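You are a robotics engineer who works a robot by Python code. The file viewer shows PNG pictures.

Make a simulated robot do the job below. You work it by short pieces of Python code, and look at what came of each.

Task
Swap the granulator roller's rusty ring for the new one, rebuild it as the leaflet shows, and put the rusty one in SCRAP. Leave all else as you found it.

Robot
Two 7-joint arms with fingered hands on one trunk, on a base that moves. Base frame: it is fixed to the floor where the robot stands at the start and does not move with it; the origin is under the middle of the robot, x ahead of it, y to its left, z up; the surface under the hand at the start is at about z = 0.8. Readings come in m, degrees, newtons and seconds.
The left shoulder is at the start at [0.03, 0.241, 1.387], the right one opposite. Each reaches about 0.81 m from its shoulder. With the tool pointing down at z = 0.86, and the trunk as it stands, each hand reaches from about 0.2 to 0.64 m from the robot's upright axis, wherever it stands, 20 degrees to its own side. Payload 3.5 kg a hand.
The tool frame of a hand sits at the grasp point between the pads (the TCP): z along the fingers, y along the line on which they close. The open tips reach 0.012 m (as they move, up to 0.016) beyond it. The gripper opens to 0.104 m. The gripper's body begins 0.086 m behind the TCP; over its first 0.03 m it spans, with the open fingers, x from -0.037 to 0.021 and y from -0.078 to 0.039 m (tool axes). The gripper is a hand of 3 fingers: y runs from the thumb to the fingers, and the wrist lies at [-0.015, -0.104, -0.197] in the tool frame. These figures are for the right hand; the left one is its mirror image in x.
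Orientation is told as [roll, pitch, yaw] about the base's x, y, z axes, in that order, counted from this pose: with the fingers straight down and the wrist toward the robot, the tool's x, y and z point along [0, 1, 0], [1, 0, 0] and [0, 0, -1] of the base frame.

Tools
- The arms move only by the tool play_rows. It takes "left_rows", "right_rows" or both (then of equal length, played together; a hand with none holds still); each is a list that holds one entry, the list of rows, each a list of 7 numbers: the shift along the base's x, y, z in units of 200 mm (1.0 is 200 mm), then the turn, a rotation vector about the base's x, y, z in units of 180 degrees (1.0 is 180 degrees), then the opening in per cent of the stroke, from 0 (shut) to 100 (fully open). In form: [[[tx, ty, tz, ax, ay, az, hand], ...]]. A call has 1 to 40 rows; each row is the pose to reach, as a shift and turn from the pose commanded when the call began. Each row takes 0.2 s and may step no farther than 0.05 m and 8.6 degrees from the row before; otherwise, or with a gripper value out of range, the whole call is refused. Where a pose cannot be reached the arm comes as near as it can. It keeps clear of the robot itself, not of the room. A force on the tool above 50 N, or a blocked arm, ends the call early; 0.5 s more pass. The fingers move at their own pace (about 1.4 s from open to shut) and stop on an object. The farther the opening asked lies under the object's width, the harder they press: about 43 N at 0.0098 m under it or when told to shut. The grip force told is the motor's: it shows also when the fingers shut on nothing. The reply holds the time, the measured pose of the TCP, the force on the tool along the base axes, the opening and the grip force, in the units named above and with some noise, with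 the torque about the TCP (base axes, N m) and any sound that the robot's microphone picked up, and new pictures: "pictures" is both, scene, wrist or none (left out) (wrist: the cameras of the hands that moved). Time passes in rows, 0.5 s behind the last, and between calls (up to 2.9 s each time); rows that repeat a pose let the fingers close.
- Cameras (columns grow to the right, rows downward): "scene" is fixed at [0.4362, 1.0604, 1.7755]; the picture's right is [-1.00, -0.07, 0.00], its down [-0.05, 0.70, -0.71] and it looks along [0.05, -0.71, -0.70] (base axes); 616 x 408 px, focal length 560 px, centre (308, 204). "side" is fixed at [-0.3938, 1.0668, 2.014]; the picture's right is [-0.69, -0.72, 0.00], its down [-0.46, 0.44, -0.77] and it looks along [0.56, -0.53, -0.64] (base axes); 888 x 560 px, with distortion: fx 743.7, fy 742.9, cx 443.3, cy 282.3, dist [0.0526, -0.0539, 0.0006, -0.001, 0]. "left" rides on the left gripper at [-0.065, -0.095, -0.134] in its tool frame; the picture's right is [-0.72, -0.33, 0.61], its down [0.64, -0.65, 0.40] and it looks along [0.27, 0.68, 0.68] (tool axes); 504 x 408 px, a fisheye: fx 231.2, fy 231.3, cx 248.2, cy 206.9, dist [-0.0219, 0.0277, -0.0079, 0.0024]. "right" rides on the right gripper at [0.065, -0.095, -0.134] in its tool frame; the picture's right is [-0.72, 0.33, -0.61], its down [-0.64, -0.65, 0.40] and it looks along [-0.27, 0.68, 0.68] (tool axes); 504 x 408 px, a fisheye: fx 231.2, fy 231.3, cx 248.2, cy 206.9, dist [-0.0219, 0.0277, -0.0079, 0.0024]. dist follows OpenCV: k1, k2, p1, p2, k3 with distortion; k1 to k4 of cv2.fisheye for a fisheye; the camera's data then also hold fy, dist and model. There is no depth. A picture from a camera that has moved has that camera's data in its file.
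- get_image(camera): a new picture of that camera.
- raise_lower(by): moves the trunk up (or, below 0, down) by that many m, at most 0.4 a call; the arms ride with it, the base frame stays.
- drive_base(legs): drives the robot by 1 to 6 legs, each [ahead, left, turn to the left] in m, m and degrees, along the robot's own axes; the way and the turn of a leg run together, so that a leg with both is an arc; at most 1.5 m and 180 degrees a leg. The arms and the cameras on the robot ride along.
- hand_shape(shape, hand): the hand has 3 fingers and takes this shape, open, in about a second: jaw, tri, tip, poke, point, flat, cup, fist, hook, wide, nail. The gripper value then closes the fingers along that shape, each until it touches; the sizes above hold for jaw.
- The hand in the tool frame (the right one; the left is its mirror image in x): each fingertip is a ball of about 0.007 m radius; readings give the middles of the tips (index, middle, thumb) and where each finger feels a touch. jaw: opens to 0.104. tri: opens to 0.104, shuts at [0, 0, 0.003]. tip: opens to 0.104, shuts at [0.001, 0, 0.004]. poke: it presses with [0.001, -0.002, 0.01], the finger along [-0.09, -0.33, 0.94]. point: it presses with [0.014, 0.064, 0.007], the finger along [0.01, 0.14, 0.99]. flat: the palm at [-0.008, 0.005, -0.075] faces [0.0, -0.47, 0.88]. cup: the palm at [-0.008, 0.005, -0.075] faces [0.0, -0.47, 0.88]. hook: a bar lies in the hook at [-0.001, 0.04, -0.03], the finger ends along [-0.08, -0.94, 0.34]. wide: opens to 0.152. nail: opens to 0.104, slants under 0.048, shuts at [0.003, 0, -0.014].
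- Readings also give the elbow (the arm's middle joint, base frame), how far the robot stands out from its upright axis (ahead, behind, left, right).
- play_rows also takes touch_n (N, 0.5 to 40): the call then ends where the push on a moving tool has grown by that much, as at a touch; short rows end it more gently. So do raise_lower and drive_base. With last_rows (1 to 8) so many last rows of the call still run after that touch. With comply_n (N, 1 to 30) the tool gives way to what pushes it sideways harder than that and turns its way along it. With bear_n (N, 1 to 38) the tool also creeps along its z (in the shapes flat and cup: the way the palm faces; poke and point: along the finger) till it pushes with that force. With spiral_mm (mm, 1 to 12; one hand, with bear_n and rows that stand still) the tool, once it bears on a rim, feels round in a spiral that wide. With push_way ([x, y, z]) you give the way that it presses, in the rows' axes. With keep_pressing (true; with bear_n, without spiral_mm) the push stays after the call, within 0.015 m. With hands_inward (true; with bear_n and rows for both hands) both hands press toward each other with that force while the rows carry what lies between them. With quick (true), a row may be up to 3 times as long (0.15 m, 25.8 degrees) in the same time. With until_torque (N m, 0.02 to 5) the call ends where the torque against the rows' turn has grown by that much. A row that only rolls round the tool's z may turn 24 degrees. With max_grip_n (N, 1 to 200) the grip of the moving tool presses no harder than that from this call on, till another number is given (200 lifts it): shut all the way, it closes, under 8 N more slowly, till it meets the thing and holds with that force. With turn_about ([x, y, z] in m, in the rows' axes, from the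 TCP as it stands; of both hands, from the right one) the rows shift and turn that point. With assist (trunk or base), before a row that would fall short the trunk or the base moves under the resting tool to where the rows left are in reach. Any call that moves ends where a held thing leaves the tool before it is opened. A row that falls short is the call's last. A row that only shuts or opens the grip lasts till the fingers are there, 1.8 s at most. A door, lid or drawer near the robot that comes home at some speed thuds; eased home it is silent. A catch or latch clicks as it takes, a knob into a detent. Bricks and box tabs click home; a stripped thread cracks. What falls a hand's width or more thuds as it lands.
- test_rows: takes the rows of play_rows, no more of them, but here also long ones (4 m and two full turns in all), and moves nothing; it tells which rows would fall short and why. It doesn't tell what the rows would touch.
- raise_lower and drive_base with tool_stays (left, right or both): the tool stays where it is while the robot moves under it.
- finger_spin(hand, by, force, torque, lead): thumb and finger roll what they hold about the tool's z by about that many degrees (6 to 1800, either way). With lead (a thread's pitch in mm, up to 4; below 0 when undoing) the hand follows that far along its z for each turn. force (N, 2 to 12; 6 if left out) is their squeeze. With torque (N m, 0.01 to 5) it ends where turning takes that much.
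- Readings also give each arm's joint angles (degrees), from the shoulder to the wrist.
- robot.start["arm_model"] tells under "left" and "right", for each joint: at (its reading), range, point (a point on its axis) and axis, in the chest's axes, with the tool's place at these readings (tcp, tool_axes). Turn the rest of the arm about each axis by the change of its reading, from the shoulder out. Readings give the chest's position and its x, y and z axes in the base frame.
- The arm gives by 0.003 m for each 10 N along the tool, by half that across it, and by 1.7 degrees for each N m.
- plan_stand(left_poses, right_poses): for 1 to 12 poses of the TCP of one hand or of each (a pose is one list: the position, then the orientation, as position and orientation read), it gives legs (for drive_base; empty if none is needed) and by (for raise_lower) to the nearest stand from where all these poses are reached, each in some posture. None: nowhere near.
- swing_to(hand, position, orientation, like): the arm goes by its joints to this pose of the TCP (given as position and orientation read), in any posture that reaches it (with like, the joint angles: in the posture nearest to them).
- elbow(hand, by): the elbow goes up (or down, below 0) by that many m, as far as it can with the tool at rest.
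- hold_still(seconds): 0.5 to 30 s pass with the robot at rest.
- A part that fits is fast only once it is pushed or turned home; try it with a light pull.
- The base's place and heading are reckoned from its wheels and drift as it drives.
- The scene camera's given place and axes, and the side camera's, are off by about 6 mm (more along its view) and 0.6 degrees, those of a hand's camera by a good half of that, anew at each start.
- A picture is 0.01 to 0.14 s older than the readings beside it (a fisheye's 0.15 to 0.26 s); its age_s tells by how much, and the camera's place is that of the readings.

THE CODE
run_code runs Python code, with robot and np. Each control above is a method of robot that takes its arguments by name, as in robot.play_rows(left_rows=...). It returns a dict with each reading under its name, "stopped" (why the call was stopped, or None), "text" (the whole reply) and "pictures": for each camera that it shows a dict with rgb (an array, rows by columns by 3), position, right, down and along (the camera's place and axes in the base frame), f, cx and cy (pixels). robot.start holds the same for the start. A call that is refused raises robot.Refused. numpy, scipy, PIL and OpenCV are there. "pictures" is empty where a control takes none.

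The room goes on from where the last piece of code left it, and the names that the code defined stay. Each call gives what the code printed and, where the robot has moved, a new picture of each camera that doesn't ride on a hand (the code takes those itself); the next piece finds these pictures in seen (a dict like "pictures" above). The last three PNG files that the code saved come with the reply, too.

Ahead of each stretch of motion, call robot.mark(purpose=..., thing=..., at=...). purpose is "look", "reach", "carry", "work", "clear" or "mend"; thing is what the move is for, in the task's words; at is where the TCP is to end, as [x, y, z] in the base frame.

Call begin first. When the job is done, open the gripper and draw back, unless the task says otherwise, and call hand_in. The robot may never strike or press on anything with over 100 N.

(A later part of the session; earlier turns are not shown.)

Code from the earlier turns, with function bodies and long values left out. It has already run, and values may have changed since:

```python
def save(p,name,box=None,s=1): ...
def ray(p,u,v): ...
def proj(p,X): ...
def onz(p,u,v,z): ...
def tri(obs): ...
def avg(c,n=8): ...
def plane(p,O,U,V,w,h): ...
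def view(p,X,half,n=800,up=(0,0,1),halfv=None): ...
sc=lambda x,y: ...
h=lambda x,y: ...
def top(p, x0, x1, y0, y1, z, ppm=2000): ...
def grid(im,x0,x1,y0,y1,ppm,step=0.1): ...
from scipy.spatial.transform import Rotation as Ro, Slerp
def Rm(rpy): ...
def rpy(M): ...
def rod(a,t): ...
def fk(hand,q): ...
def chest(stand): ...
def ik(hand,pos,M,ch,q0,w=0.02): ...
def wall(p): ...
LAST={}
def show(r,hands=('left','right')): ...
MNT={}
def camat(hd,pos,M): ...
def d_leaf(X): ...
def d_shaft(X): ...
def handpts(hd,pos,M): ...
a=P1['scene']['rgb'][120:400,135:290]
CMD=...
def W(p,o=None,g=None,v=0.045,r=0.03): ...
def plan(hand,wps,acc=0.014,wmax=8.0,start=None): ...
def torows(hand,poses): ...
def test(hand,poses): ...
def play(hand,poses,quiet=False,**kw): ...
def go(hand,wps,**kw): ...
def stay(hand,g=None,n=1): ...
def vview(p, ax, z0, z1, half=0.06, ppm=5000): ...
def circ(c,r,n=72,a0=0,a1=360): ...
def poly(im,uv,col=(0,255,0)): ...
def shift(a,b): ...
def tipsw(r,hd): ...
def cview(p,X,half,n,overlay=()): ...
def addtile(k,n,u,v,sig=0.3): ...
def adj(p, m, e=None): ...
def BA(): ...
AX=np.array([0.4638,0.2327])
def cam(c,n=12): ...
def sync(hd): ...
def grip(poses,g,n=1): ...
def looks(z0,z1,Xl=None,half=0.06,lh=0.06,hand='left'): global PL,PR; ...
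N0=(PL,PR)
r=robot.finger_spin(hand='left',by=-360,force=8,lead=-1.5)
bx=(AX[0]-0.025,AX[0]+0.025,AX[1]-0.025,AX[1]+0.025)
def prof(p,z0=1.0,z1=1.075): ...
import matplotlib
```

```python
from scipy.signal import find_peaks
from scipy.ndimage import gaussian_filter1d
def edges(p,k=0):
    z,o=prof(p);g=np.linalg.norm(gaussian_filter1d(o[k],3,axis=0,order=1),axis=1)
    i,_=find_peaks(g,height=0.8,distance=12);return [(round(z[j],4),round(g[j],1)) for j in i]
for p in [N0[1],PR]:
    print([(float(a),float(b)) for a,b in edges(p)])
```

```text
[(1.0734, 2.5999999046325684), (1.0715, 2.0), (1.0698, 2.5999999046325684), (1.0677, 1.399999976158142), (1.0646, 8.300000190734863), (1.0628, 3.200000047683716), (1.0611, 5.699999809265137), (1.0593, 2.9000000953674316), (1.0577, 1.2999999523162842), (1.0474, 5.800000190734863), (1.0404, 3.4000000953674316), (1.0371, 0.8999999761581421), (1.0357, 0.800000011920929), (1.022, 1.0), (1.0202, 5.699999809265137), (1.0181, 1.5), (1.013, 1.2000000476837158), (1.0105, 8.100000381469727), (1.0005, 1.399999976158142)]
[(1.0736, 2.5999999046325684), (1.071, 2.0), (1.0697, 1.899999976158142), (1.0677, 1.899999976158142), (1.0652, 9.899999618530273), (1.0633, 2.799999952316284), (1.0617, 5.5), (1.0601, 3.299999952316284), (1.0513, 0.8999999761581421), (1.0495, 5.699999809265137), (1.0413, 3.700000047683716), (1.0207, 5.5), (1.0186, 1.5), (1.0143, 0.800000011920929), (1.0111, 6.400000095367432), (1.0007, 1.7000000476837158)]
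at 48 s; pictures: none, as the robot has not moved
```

```python
robot.mark(purpose='work',thing='brass nut on top of the roller',at=[0.4648,0.2338,1.066])
r=robot.finger_spin(hand='left',by=-1800,force=8,lead=-1.5);show(r,('left',))
looks(0.99,1.11)
print([(float(a),round(float(b),1)) for a,b in edges(PR)])
```

```text
t 122.3 stopped: None
left pos [0.4651, 0.2325, 1.0635] ori [-1.2, 0.5, -4.3] F [-0.2, -0.5, 0.1] T [0.01, 0.03, -0.03] w 0.0386 gf 0.0
   q [27.0, 9.7, -56.3, 122.6, -2.1, -105.4, 53.3] elbow [0.2734, 0.4844, 1.1229] tips [[0.0003, 0.028, 0.0051], [0.0088, -0.0036, -0.0475], [-0.0003, -0.0289, 0.0026]]
  | left_mean force: [0.0, -0.12, -0.19]
  | right_mean force: [0.05, -0.04, -0.02]
  | chest position: [0.1121, 0.217, 1.387]
  | fingers rolled: -910.0
  | strokes: 6
[(1.0735, 2.2), (1.0709, 1.9), (1.0688, 1.4), (1.0667, 1.8), (1.064, 6.5), (1.0532, 4.9), (1.0503, 1.7), (1.0484, 2.2), (1.0471, 0.8), (1.0448, 1.4), (1.043, 1.2), (1.0412, 3.2), (1.0224, 0.9), (1.0207, 5.5), (1.0186, 1.5), (1.0143, 0.8), (1.0111, 6.3), (1.0006, 1.7)]
at 122 s; pictures: scene, side, a.png
```

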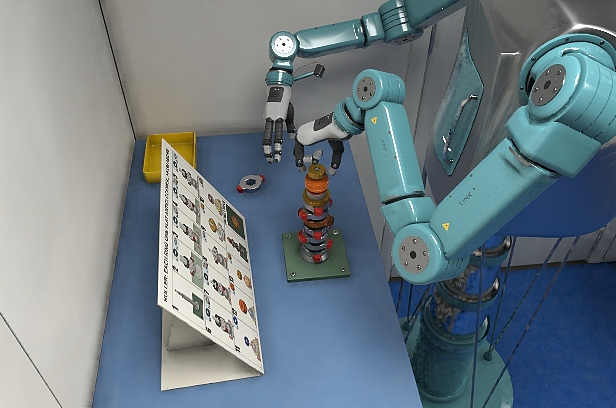

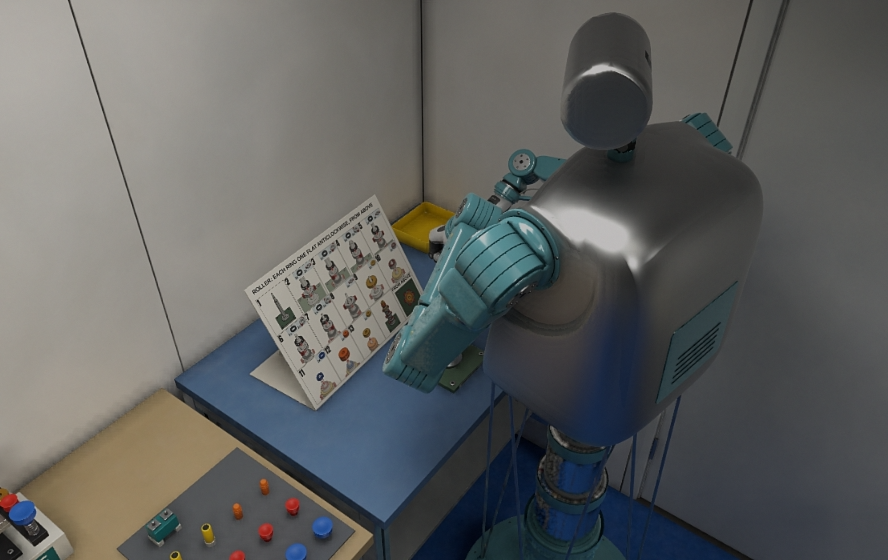

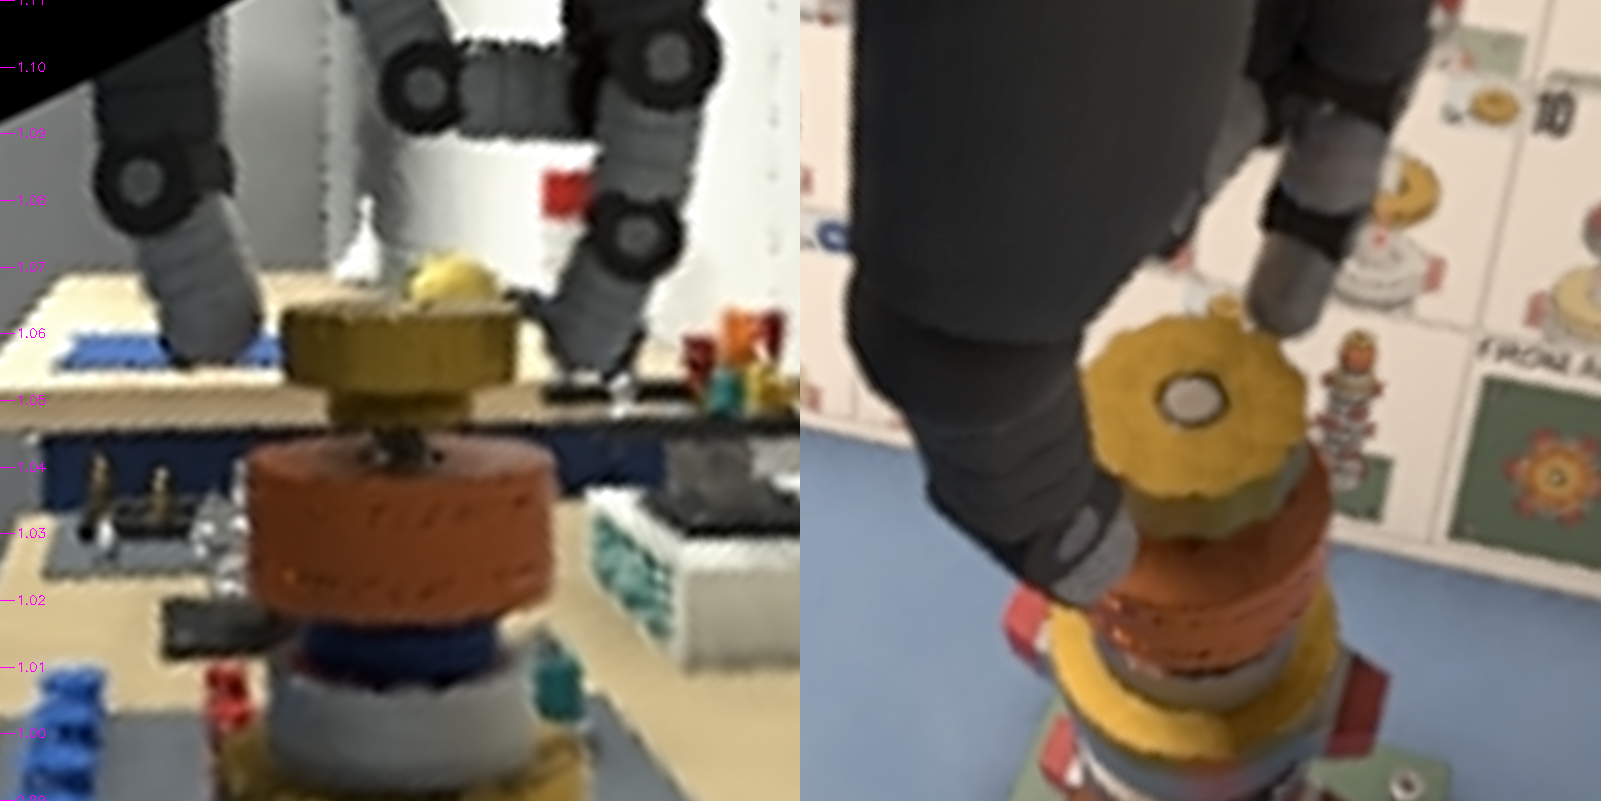

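```python
robot.mark(purpose='work',thing='brass nut on top of the roller',at=[0.4648,0.2335,1.068])
r=robot.finger_spin(hand='left',by=-1800,force=8,lead=-1.3);show(r,('left',))
looks(0.99,1.11)
print([(float(a),round(float(b),1)) for a,b in edges(PR)])
```

```text
t 197.7 stopped: None
left pos [0.4661, 0.2331, 1.0666] ori [-1.7, 0.2, -3.0] F [1.0, 0.5, 0.1] T [0.0, -0.01, -0.03] w 0.0419 gf 0.1
   q [27.0, 9.5, -56.2, 122.7, -2.5, -106.0, 54.4] elbow [0.2775, 0.4835, 1.1212] tips [[0.0006, 0.0281, 0.0046], [0.0083, -0.0042, -0.048], [0.0004, -0.0292, 0.0026]]
  | left_mean force: [0.11, -0.14, 0.02]
  | right_mean force: [0.07, -0.09, 0.02]
  | chest position: [0.1121, 0.217, 1.387]
  | fingers rolled: -900.0
  | strokes: 6
[(1.0735, 2.2), (1.0712, 1.6), (1.07, 1.8), (1.0688, 2.4), (1.0668, 4.9), (1.0645, 3.6), (1.0541, 5.3), (1.0514, 1.6), (1.0487, 2.4), (1.0471, 2.8), (1.0452, 1.2), (1.0412, 2.9), (1.0225, 0.9), (1.0207, 5.5), (1.0186, 1.5), (1.0143, 0.8), (1.0111, 6.0), (1.0006, 1.7)]
at 198 s; pictures: scene, side, a.png
```

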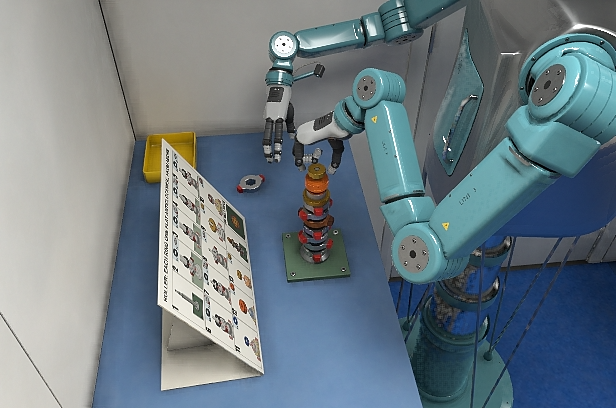

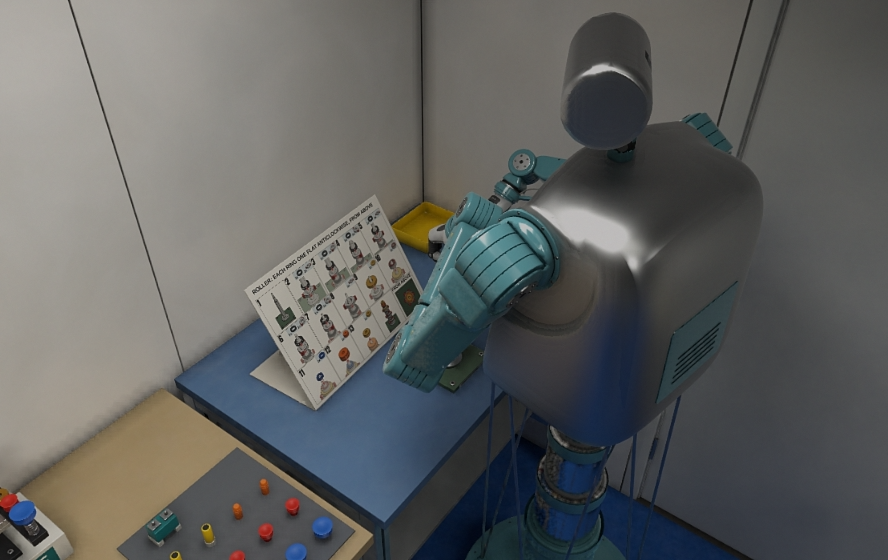

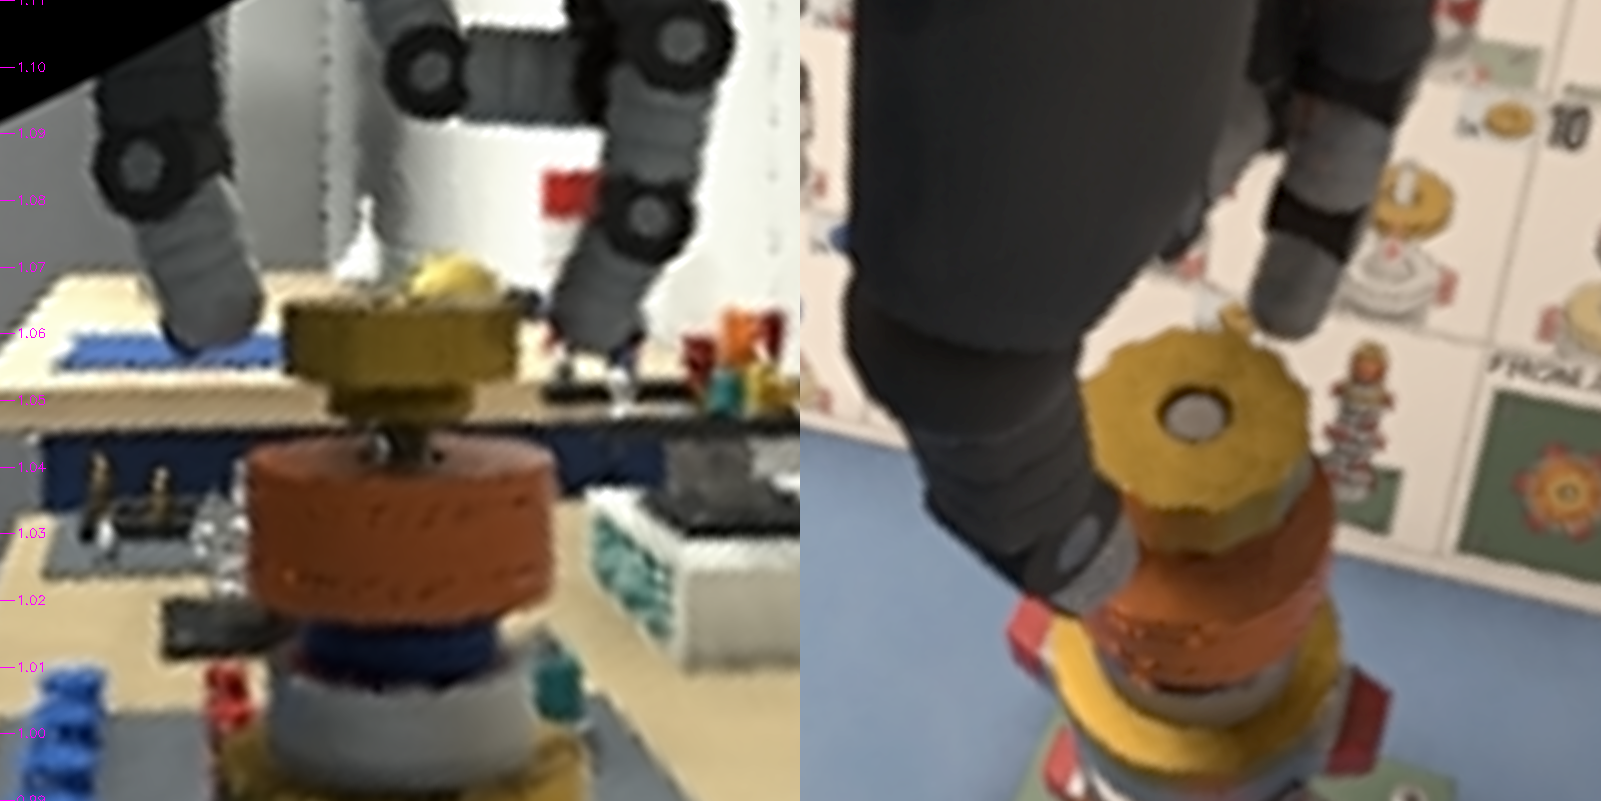

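```python
AX=np.array([0.4647,0.2334])
sync('left');CMD['left'][2]=42.
robot.mark(purpose='reach',thing='brass nut on top of the roller',at=[*AX,1.0625])
pl=grip(plan('left',[W([*AX,1.0625],[0,0,-5],42,v=0.01)]),15,2)
r=play('left',pl,max_grip_n=12)
robot.mark(purpose='carry',thing='brass nut',at=[*AX,1.09])
r=go('left',[W([*AX,1.09],v=0.005)],touch_n=6)
looks(0.99,1.11)
```

```text
t 199.9 stopped: None
left pos [0.4646, 0.2325, 1.0628] ori [0.1, -0.1, -4.9] F [-0.6, 0.7, 0.4] T [0.01, -0.03, -0.03] w 0.0325 gf 12.5
   q [27.4, 9.9, -57.5, 122.4, -2.8, -105.7, 53.0] elbow [0.2787, 0.4864, 1.1198] tips [[-0.0002, 0.0219, 0.0038], [0.0097, -0.003, -0.0542], [0.0003, -0.0224, 0.0032]]
  | left_mean force: [-0.28, 0.14, -0.34]
  | left_touch: [[0.0005, 0.0184, 0.0029], -, [0.0001, -0.0176, 0.0024]]
  | right_mean force: [0.06, -0.08, 0.01]
  | left joints allow a turn about the tool's z of: [250.0, -20.0]
  | chest position: [0.1122, 0.217, 1.3869]
t 201.4 stopped: None
left pos [0.4633, 0.2332, 1.09] ori [0.1, -0.2, -4.9] F [-0.3, 0.1, -0.7] T [0.02, 0.0, -0.03] w 0.0325 gf 12.3
   q [29.7, 8.0, -55.8, 124.7, -1.4, -110.8, 51.5] elbow [0.2857, 0.4778, 1.1271] tips [[-0.0002, 0.0219, 0.0038], [0.0094, -0.0034, -0.0588], [0.0003, -0.0224, 0.0032]]
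  | left_touch: [[0.0001, 0.018, 0.0029], -, [0.0004, -0.0174, 0.0025]]
  | left joints allow a turn about the tool's z of: [250.0, -10.0]
  | chest position: [0.1122, 0.217, 1.387]
at 201 s; pictures: scene, side, a.png
```

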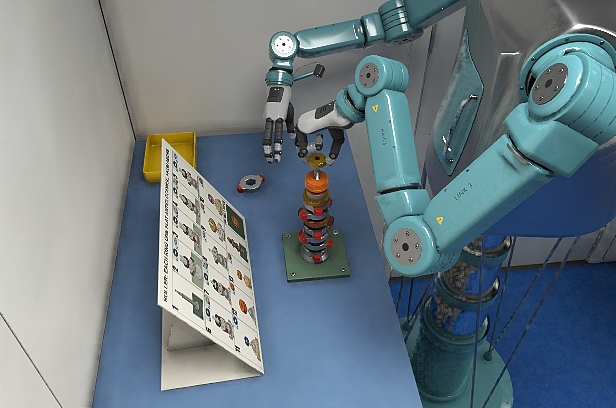

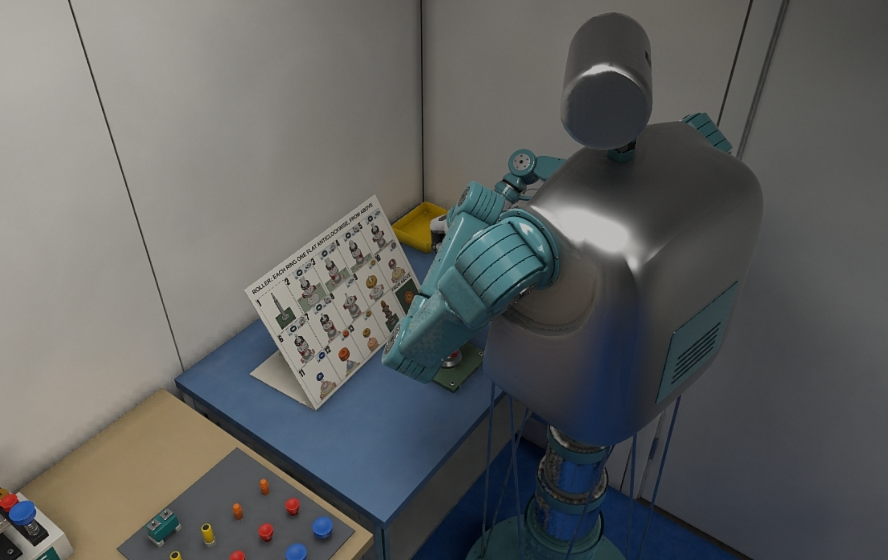

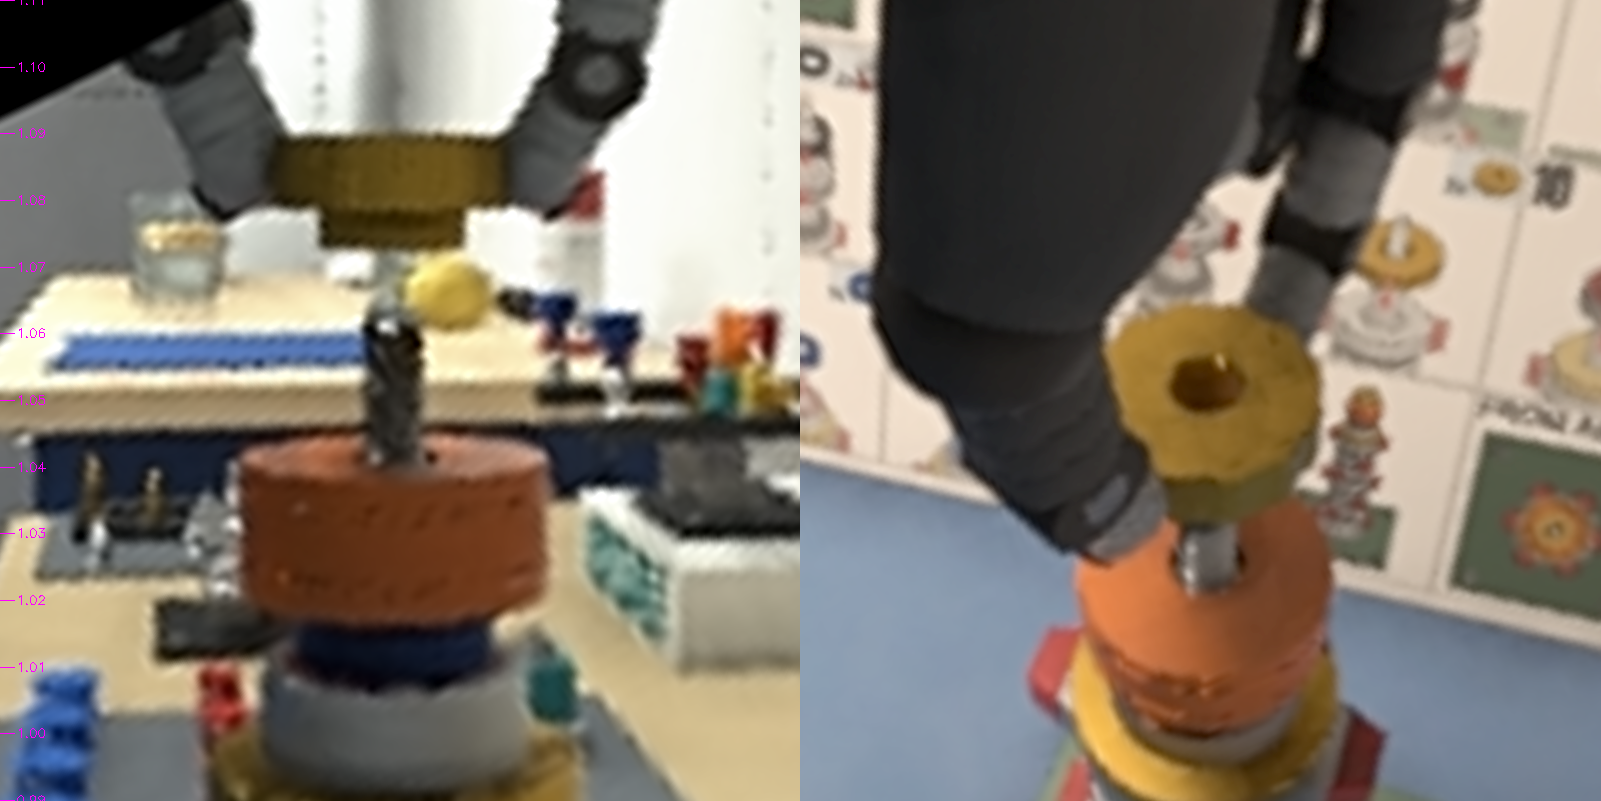

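```python
SP={'nut':np.array([0.465,0.56]),'pulley':np.array([0.48,0.49]),'blue':np.array([0.495,0.425]),'bearing':np.array([0.505,0.36]),'washer':np.array([0.365,0.55]),'r7':np.array([0.38,0.465]),'r6':np.array([0.395,0.375])}
def out_path(spot,ztop,zend,o,g=None):
    d=(spot-AX)/np.linalg.norm(spot-AX)
    return [W([*(AX+0.075*d),ztop+0.002],r=0.04),W([*spot,zend+0.05],o,r=0.035),W([*spot,zend],o,g,v=0.025)]
pl=plan('left',out_path(SP['nut'],1.09,0.825,[0,0,-5]));test('left',pl)
for n in SP:
    o={'r7':[-25,0,-5],'r6':[-25,0,-40]}.get(n,[0,0,-10])
    print(n,end=' ');test('left',plan('left',out_path(SP[n],1.09,0.81,o)))
```

```text
14 rows: every row is in reach
left fingertips at the last pose, as now bent (base frame): [[0.486, 0.558, 0.82], [0.462, 0.569, 0.883], [0.442, 0.562, 0.821]]
nut 14 rows: every row is in reach
left fingertips at the last pose, as now bent (base frame): [[0.486, 0.556, 0.805], [0.463, 0.569, 0.868], [0.443, 0.564, 0.806]]
pulley 13 rows: every row is in reach
left fingertips at the last pose, as now bent (base frame): [[0.501, 0.486, 0.805], [0.478, 0.499, 0.868], [0.458, 0.494, 0.806]]
blue 13 rows: every row is in reach
left fingertips at the last pose, as now bent (base frame): [[0.516, 0.421, 0.805], [0.493, 0.434, 0.868], [0.473, 0.429, 0.806]]
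bearing 12 rows: every row is in reach
left fingertips at the last pose, as now bent (base frame): [[0.526, 0.356, 0.805], [0.503, 0.369, 0.868], [0.483, 0.364, 0.806]]
washer 15 rows: every row is in reach
left fingertips at the last pose, as now bent (base frame): [[0.386, 0.546, 0.805], [0.363, 0.559, 0.868], [0.343, 0.554, 0.806]]
r7 13 rows: every row is in reach
left fingertips at the last pose, as now bent (base frame): [[0.401, 0.461, 0.806], [0.379, 0.498, 0.859], [0.357, 0.466, 0.807]]
r6 12 rows: every row is in reach
left fingertips at the last pose, as now bent (base frame): [[0.41, 0.36, 0.806], [0.413, 0.402, 0.859], [0.377, 0.388, 0.807]]
at 201 s; pictures: scene, side
```

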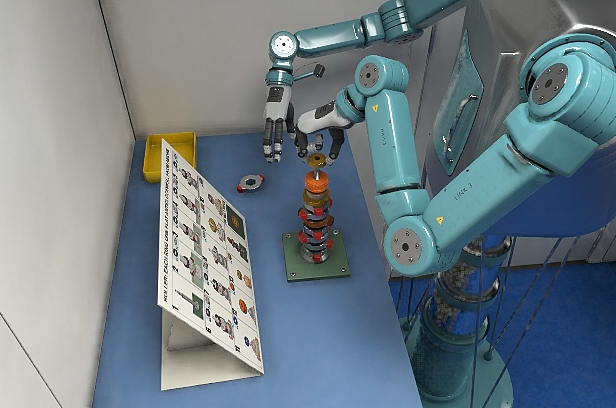

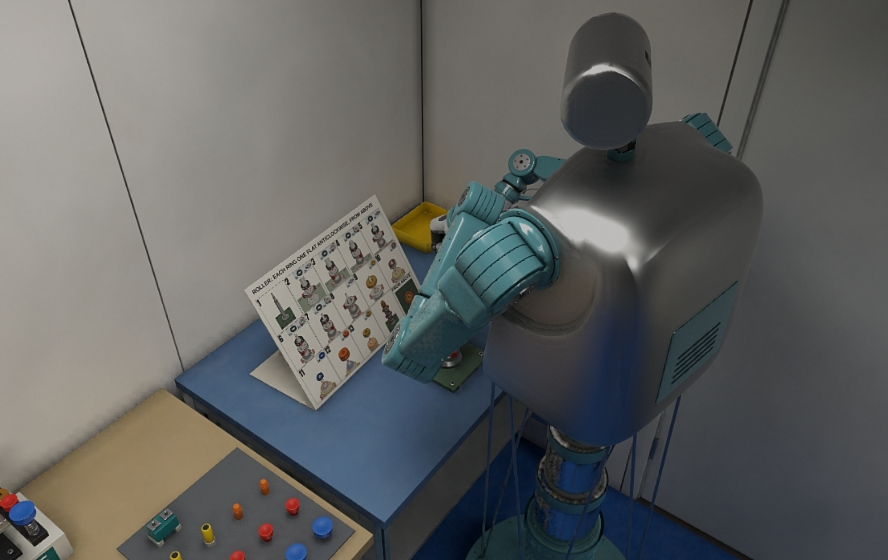

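```python
robot.mark(purpose='carry',thing='brass nut',at=[*SP['nut'],0.818])
r=play('left',pl,quiet=True)
print(r['stopped'],r['left_position'],r['left_gripper_width'])
r=go('left',[W([*SP['nut'],0.811],v=0.003)],touch_n=2.5)
PL=cam('left');save(cview(PL,LAST['left_position'],0.06,800)[0],'a.png')
```

```text
None [0.4634, 0.5609, 0.8244] 0.0325
t 206.0 stopped: stopped in row 5 (left hand): the force on the tool changed by as much as was asked; the commanded pose now lies on the row's line, as far along as the tool got
left pos [0.4642, 0.5605, 0.8149] ori [0.1, -0.2, -4.9] F [0.7, 0.0, 0.1] T [-0.03, -0.03, -0.03] w 0.0328 gf 11.6
   q [-1.1, 47.5, -36.6, 88.4, 12.5, -28.0, 42.2] elbow [0.1448, 0.6705, 1.1668] tips [[0.0003, 0.0223, 0.0032], [0.0094, -0.0034, -0.0588], [-0.0005, -0.0217, 0.0026]]
  | left_touch: [[-0.0001, 0.0182, 0.0024], -, [0.0004, -0.0167, 0.0022]]
  | left joints allow a turn about the tool's z of: [20.0, -190.0]
  | chest position: [0.112, 0.2169, 1.3869]
  | stopped in row 5 (left hand): the force on the tool changed by as much as was asked; the commanded pose now lies on the row's line, as far along as the tool got
at 206 s; pictures: scene, side, a.png
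```

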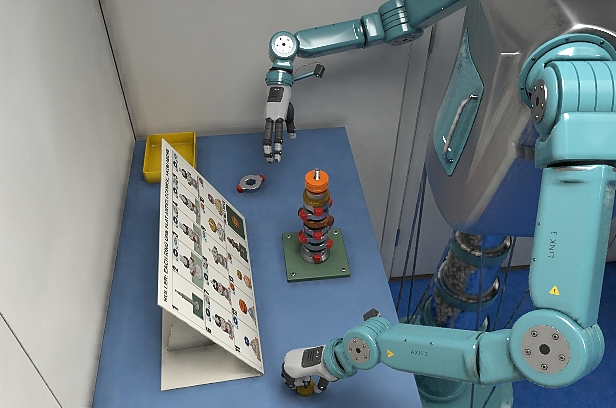

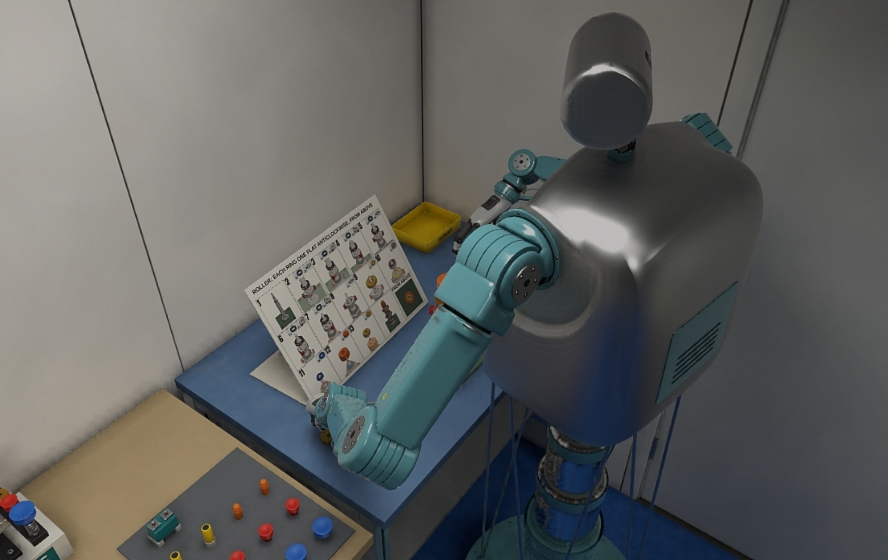

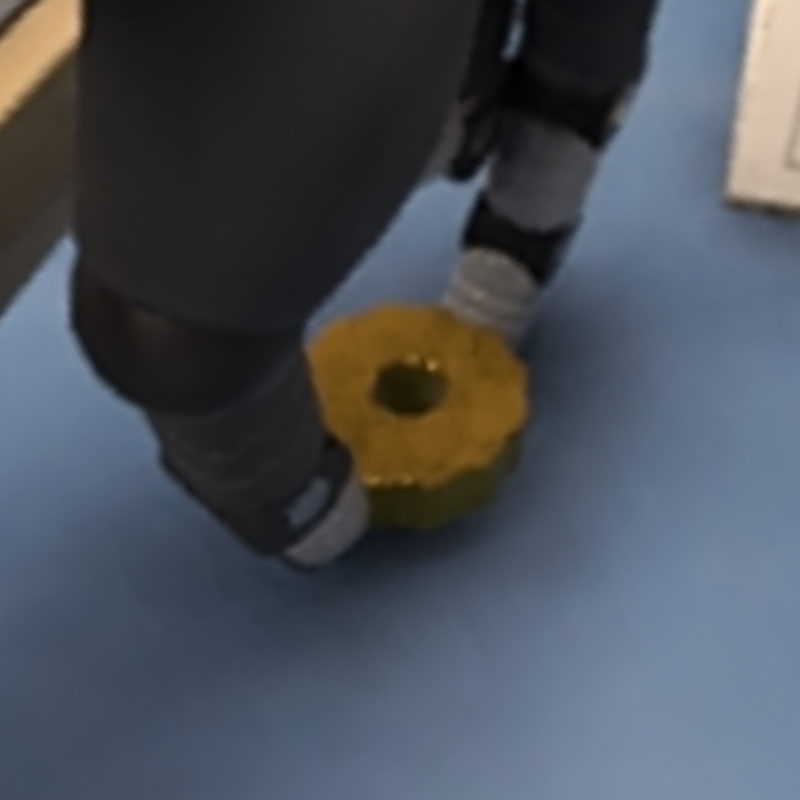

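```python
REC={'nut':dict(tab=np.array([0.4645,0.5603,0.8149]),o=[0,0,-5])}
CMD['left'][0]=np.array([*SP['nut'],LAST['left_position'][2]]);CMD['left'][1]=Rm([0,0,-5])
def in_path(spot,z0,ztop,tgt,o,g=None,g1=None):
    d=(spot-AX)/np.linalg.norm(spot-AX)
    return [W([*spot,z0+0.05],g=g1,r=0.035),W([*(AX+0.075*d),ztop+0.002],o,g,r=0.04),W([*tgt[:2],ztop],o,g)]
def tcp_for(c,o,off=(0.003,0.0005,0.0035)): return np.array(c,float)-Rm(o)@np.array(off)
oA=[0,0,-25]
tp=tcp_for([*AX,1.032],oA)
robot.mark(purpose='clear',thing='brass nut',at=[*SP['nut'],0.865])
r=play('left',stay('left',48,1),quiet=True)
robot.mark(purpose='reach',thing='orange pulley',at=list(tp))
r=go('left',in_path(SP['nut'],0.815,1.088,tp,oA,g=65),quiet=True)
r=robot.hand_shape(shape='jaw',hand='left');CMD['left'][2]=100.;show(r,('left',))
looks(0.97,1.11)
```

```text
t 211.6 stopped: None
left pos [0.4612, 0.2301, 1.0891] ori [0.0, 0.0, -24.8] F [0.2, 0.5, 0.1] T [0.0, 0.01, 0.0] w 0.0994 gf 0.0
   q [32.6, 15.4, -54.9, 126.9, 14.0, -99.6, 40.4] elbow [0.2993, 0.5167, 1.1419] tips [[-0.0055, 0.0593, 0.0034], [0.0106, 0.0528, 0.0042], [0.0, -0.0592, 0.0026]]
  | chest position: [0.1121, 0.217, 1.3871]
at 212 s; pictures: scene, side, a.png
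```

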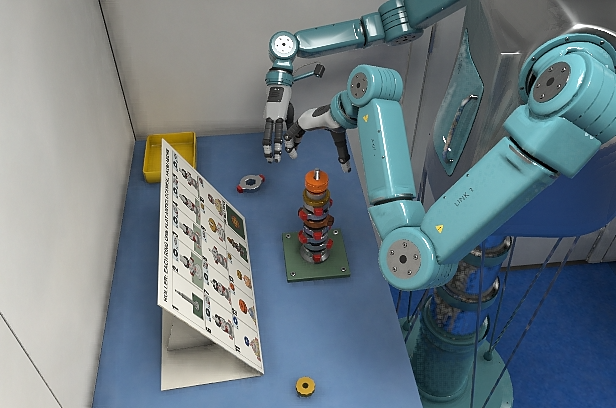

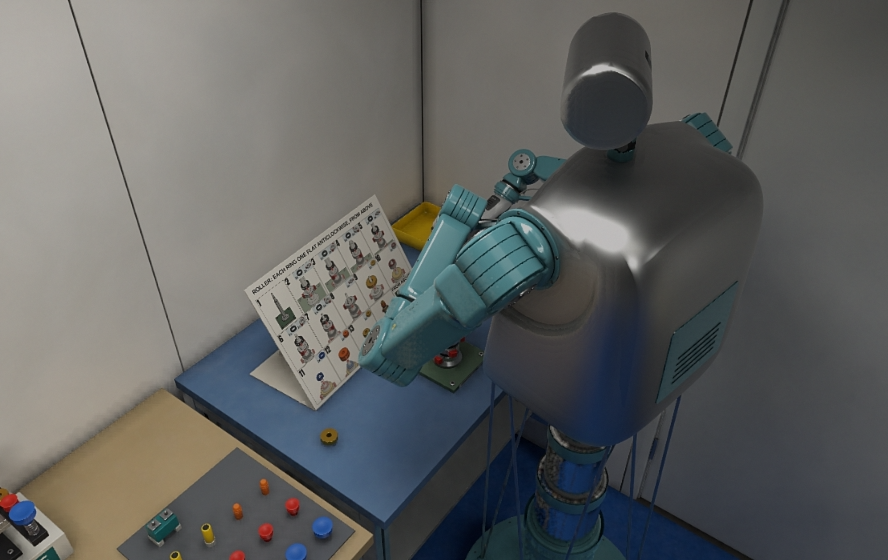

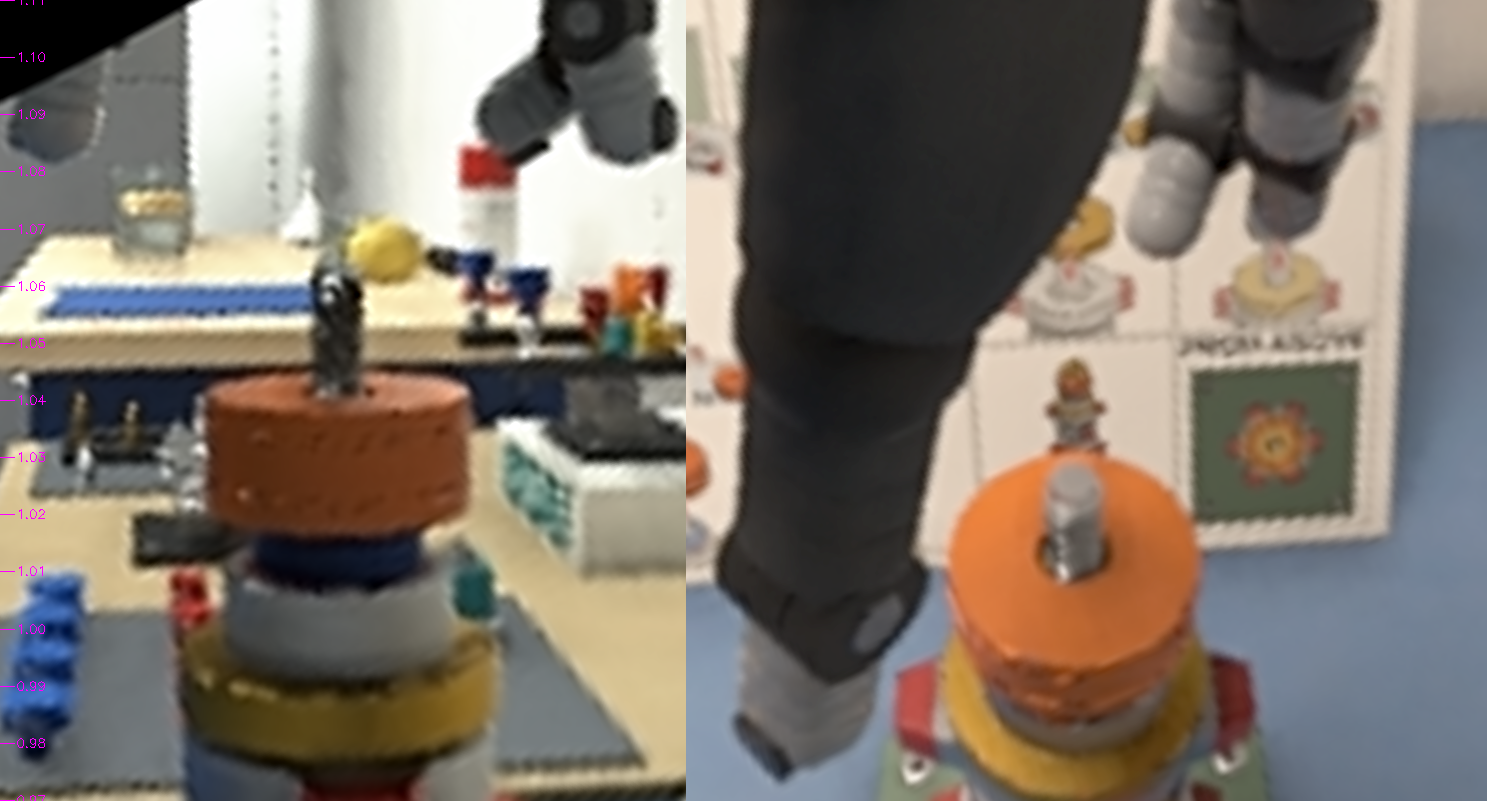

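```python
AX=np.array([0.4643,0.2333])
CMD['left'][0]=CMD['left'][0]+[-0.0014,-0.0005,0.0007]
tp=tcp_for([*AX,1.0315],oA)
robot.mark(purpose='reach',thing='orange pulley',at=list(tp))
pl=grip(plan('left',[W(tp,oA,62,v=0.02)]),25,2)
r=play('left',pl,max_grip_n=18,pictures='wrist')
p=r['pictures']['left'];M=Rm(r['left_orientation']);Rc=np.array([p['right'],p['down'],p['along']]).T
MNT['left']=(M.T@(p['position']-np.array(r['left_position'])),M.T@Rc);print(MNT['left'],CMD['left'][0])
looks(0.97,1.11)
def tcp_now(hd):
    p=robot.get_image(camera=hd)['pictures'][hd];Rc=np.array([p['right'],p['down'],p['along']]).T
    M=Rc@MNT[hd][1].T;return p['position']-M@MNT[hd][0],rpy(Ro.from_matrix(M).as_matrix())
print(tcp_now('left'))
```

```text
t 214.4 stopped: None
left pos [0.4627, 0.2307, 1.0363] ori [0.0, 0.0, -24.8] F [0.9, -1.3, 0.5] T [-0.02, -0.01, 0.01] w 0.0366 gf 18.3
   q [28.2, 18.4, -58.4, 121.7, 9.8, -89.2, 41.2] elbow [0.2776, 0.5322, 1.1323] tips [[-0.007, 0.0253, 0.004], [0.0106, 0.0258, 0.0034], [-0.0004, -0.0269, 0.0039]]
  | left_mean force: [0.51, -0.51, -0.11]
  | left_touch: [[-0.0049, 0.0209, 0.0044], [0.009, 0.0218, 0.0038], [-0.0007, -0.0222, 0.0025]]
  | right_mean force: [0.12, -0.08, -0.31]
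  | left joints allow a turn about the tool's z of: [230.0, -50.0]
  | chest position: [0.1123, 0.2169, 1.3869]
(array([-0.0653, -0.0939, -0.134 ]), array([[-0.7186,  0.6409,  0.2701],
       [-0.3256, -0.6533,  0.6835],
       [ 0.6145,  0.4032,  0.6781]])) [0.4626 0.2308 1.035 ]
(array([0.4627, 0.2307, 1.0363]), array([  0. ,   0. , -24.8]))
at 214 s; pictures: scene, side, a.png
```

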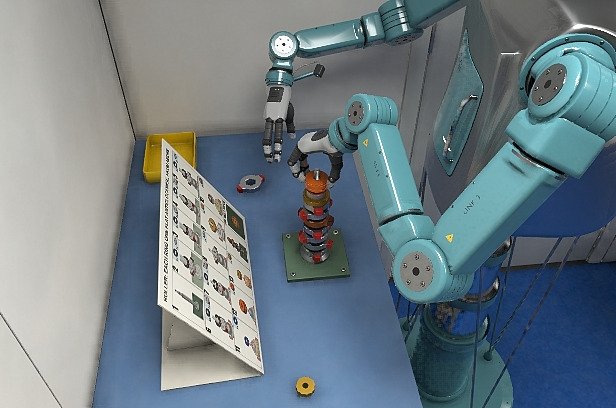

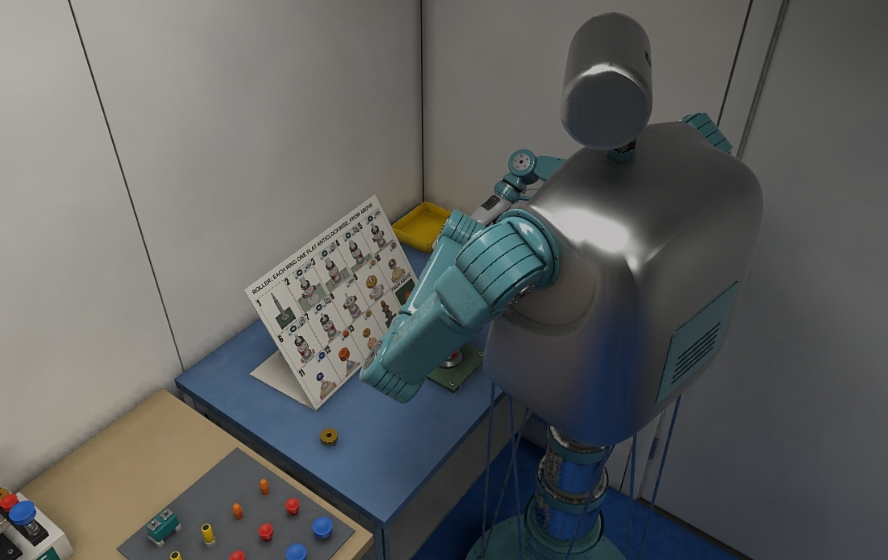

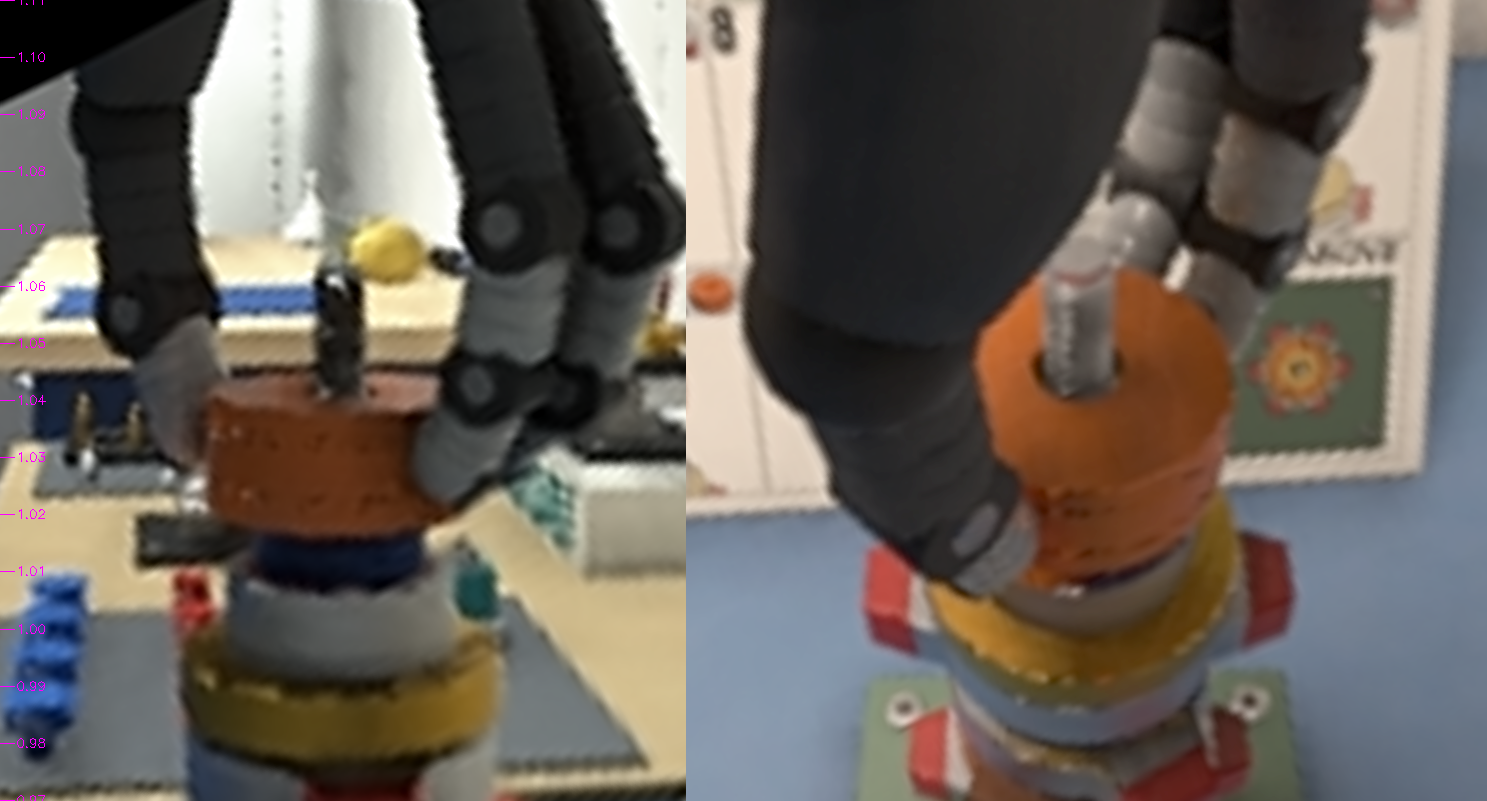

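```python
PAIR={'left':[],'right':[]}
for hd,s_ in (('left',-1),('right',1)): MNT[hd]=(np.array([s_*0.065,-0.095,-0.134]),MNT[hd][1])
def note(hd):
    p=robot.get_image(camera=hd)['pictures'][hd];Rc=np.array([p['right'],p['down'],p['along']]).T
    M=Rc@MNT[hd][1].T;t=p['position']-M@MNT[hd][0]
    PAIR[hd].append(np.r_[M.T@(np.array(LAST[hd+'_position'])-t),np.array(LAST[hd+'_orientation'])-rpy(Ro.from_matrix(M).as_matrix())])
    print('   cam-tcp',t,rpy(Ro.from_matrix(M).as_matrix()).round(2),'minus cmd (mm)',((t-CMD[hd][0])*1000).round(1),(rpy(Ro.from_matrix(M).as_matrix())-rpy(CMD[hd][1])).round(2))
    return t
t=note('left')
REC['pulley']=dict(sh=CMD['left'][0].copy(),sh_meas=t,o=oA,g=62)
def lift_out(name,thing,ztop,zend,o_tab,v=0.02):
    p=CMD['left'][0];spot=SP[name]
    robot.mark(purpose='carry',thing=thing,at=[*spot,zend])
    wps=[W([p[0],p[1],ztop],v=v,r=0.008)]+out_path(spot,ztop,zend+0.005,o_tab)
    r=go('left',wps,quiet=True);print(r['stopped'],r['left_gripper_width'],r['left_wrist_force']);note('left')
    if r['stopped']: return r
    M=CMD['left'][1].copy()
    r=go('left',[W([*spot,zend-0.005],v=0.003)],touch_n=2.5)
    t=note('left');CMD['left'][0]=np.array([*spot,t[2]]);CMD['left'][1]=M
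    REC[name].update(tab=CMD['left'][0].copy(),tab_meas=t,o_tab=o_tab)
    return r
r=lift_out('pulley','orange pulley',1.093,0.813,[0,0,-10])
PL=cam('left');save(cview(PL,LAST['left_position'],0.06,800)[0],'a.png')
PR=cam('right');save(vview(PR,AX,0.96,1.08,ppm=7000)[0],'b.png')
```

```text
cam-tcp [0.4636 0.23   1.0363] [  0.    0.  -24.8] minus cmd (mm) [ 1.  -0.8  1.3] [0.  0.  0.2]
None 0.0355 [0.0, 0.2, -0.6]
   cam-tcp [0.4831 0.4901 0.8191] [ -0.04   0.07 -10.28] minus cmd (mm) [3.1 0.1 1.1] [-0.04  0.07 -0.28]
t 219.0 stopped: stopped in row 3 (left hand): the force on the tool changed by as much as was asked; the commanded pose now lies on the row's line, as far along as the tool got
left pos [0.4823, 0.4905, 0.8151] ori [0.1, 0.0, -10.2] F [0.7, 0.6, 0.3] T [0.01, 0.0, 0.02] w 0.036 gf 18.7
   q [3.7, 40.1, -39.9, 89.0, 11.2, -33.8, 36.8] elbow [0.1641, 0.6399, 1.1492] tips [[-0.0057, 0.025, 0.0037], [0.0096, 0.0249, 0.0045], [-0.0012, -0.0277, 0.002]]
  | left_touch: [[-0.0048, 0.0207, 0.0044], [0.0089, 0.0207, 0.0044], [-0.0007, -0.023, 0.0029]]
  | left joints allow a turn about the tool's z of: [30.0, -100.0]
  | chest position: [0.112, 0.217, 1.3873]
  | stopped in row 3 (left hand): the force on the tool changed by as much as was asked; the commanded pose now lies on the row's line, as far along as the tool got
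   cam-tcp [0.4821 0.4906 0.8173] [ -0.09   0.15 -10.26] minus cmd (mm) [-0.2  0.1  2.2] [-0.19  0.15 -0.06]
at 219 s; pictures: scene, side, a.png, b.png
```

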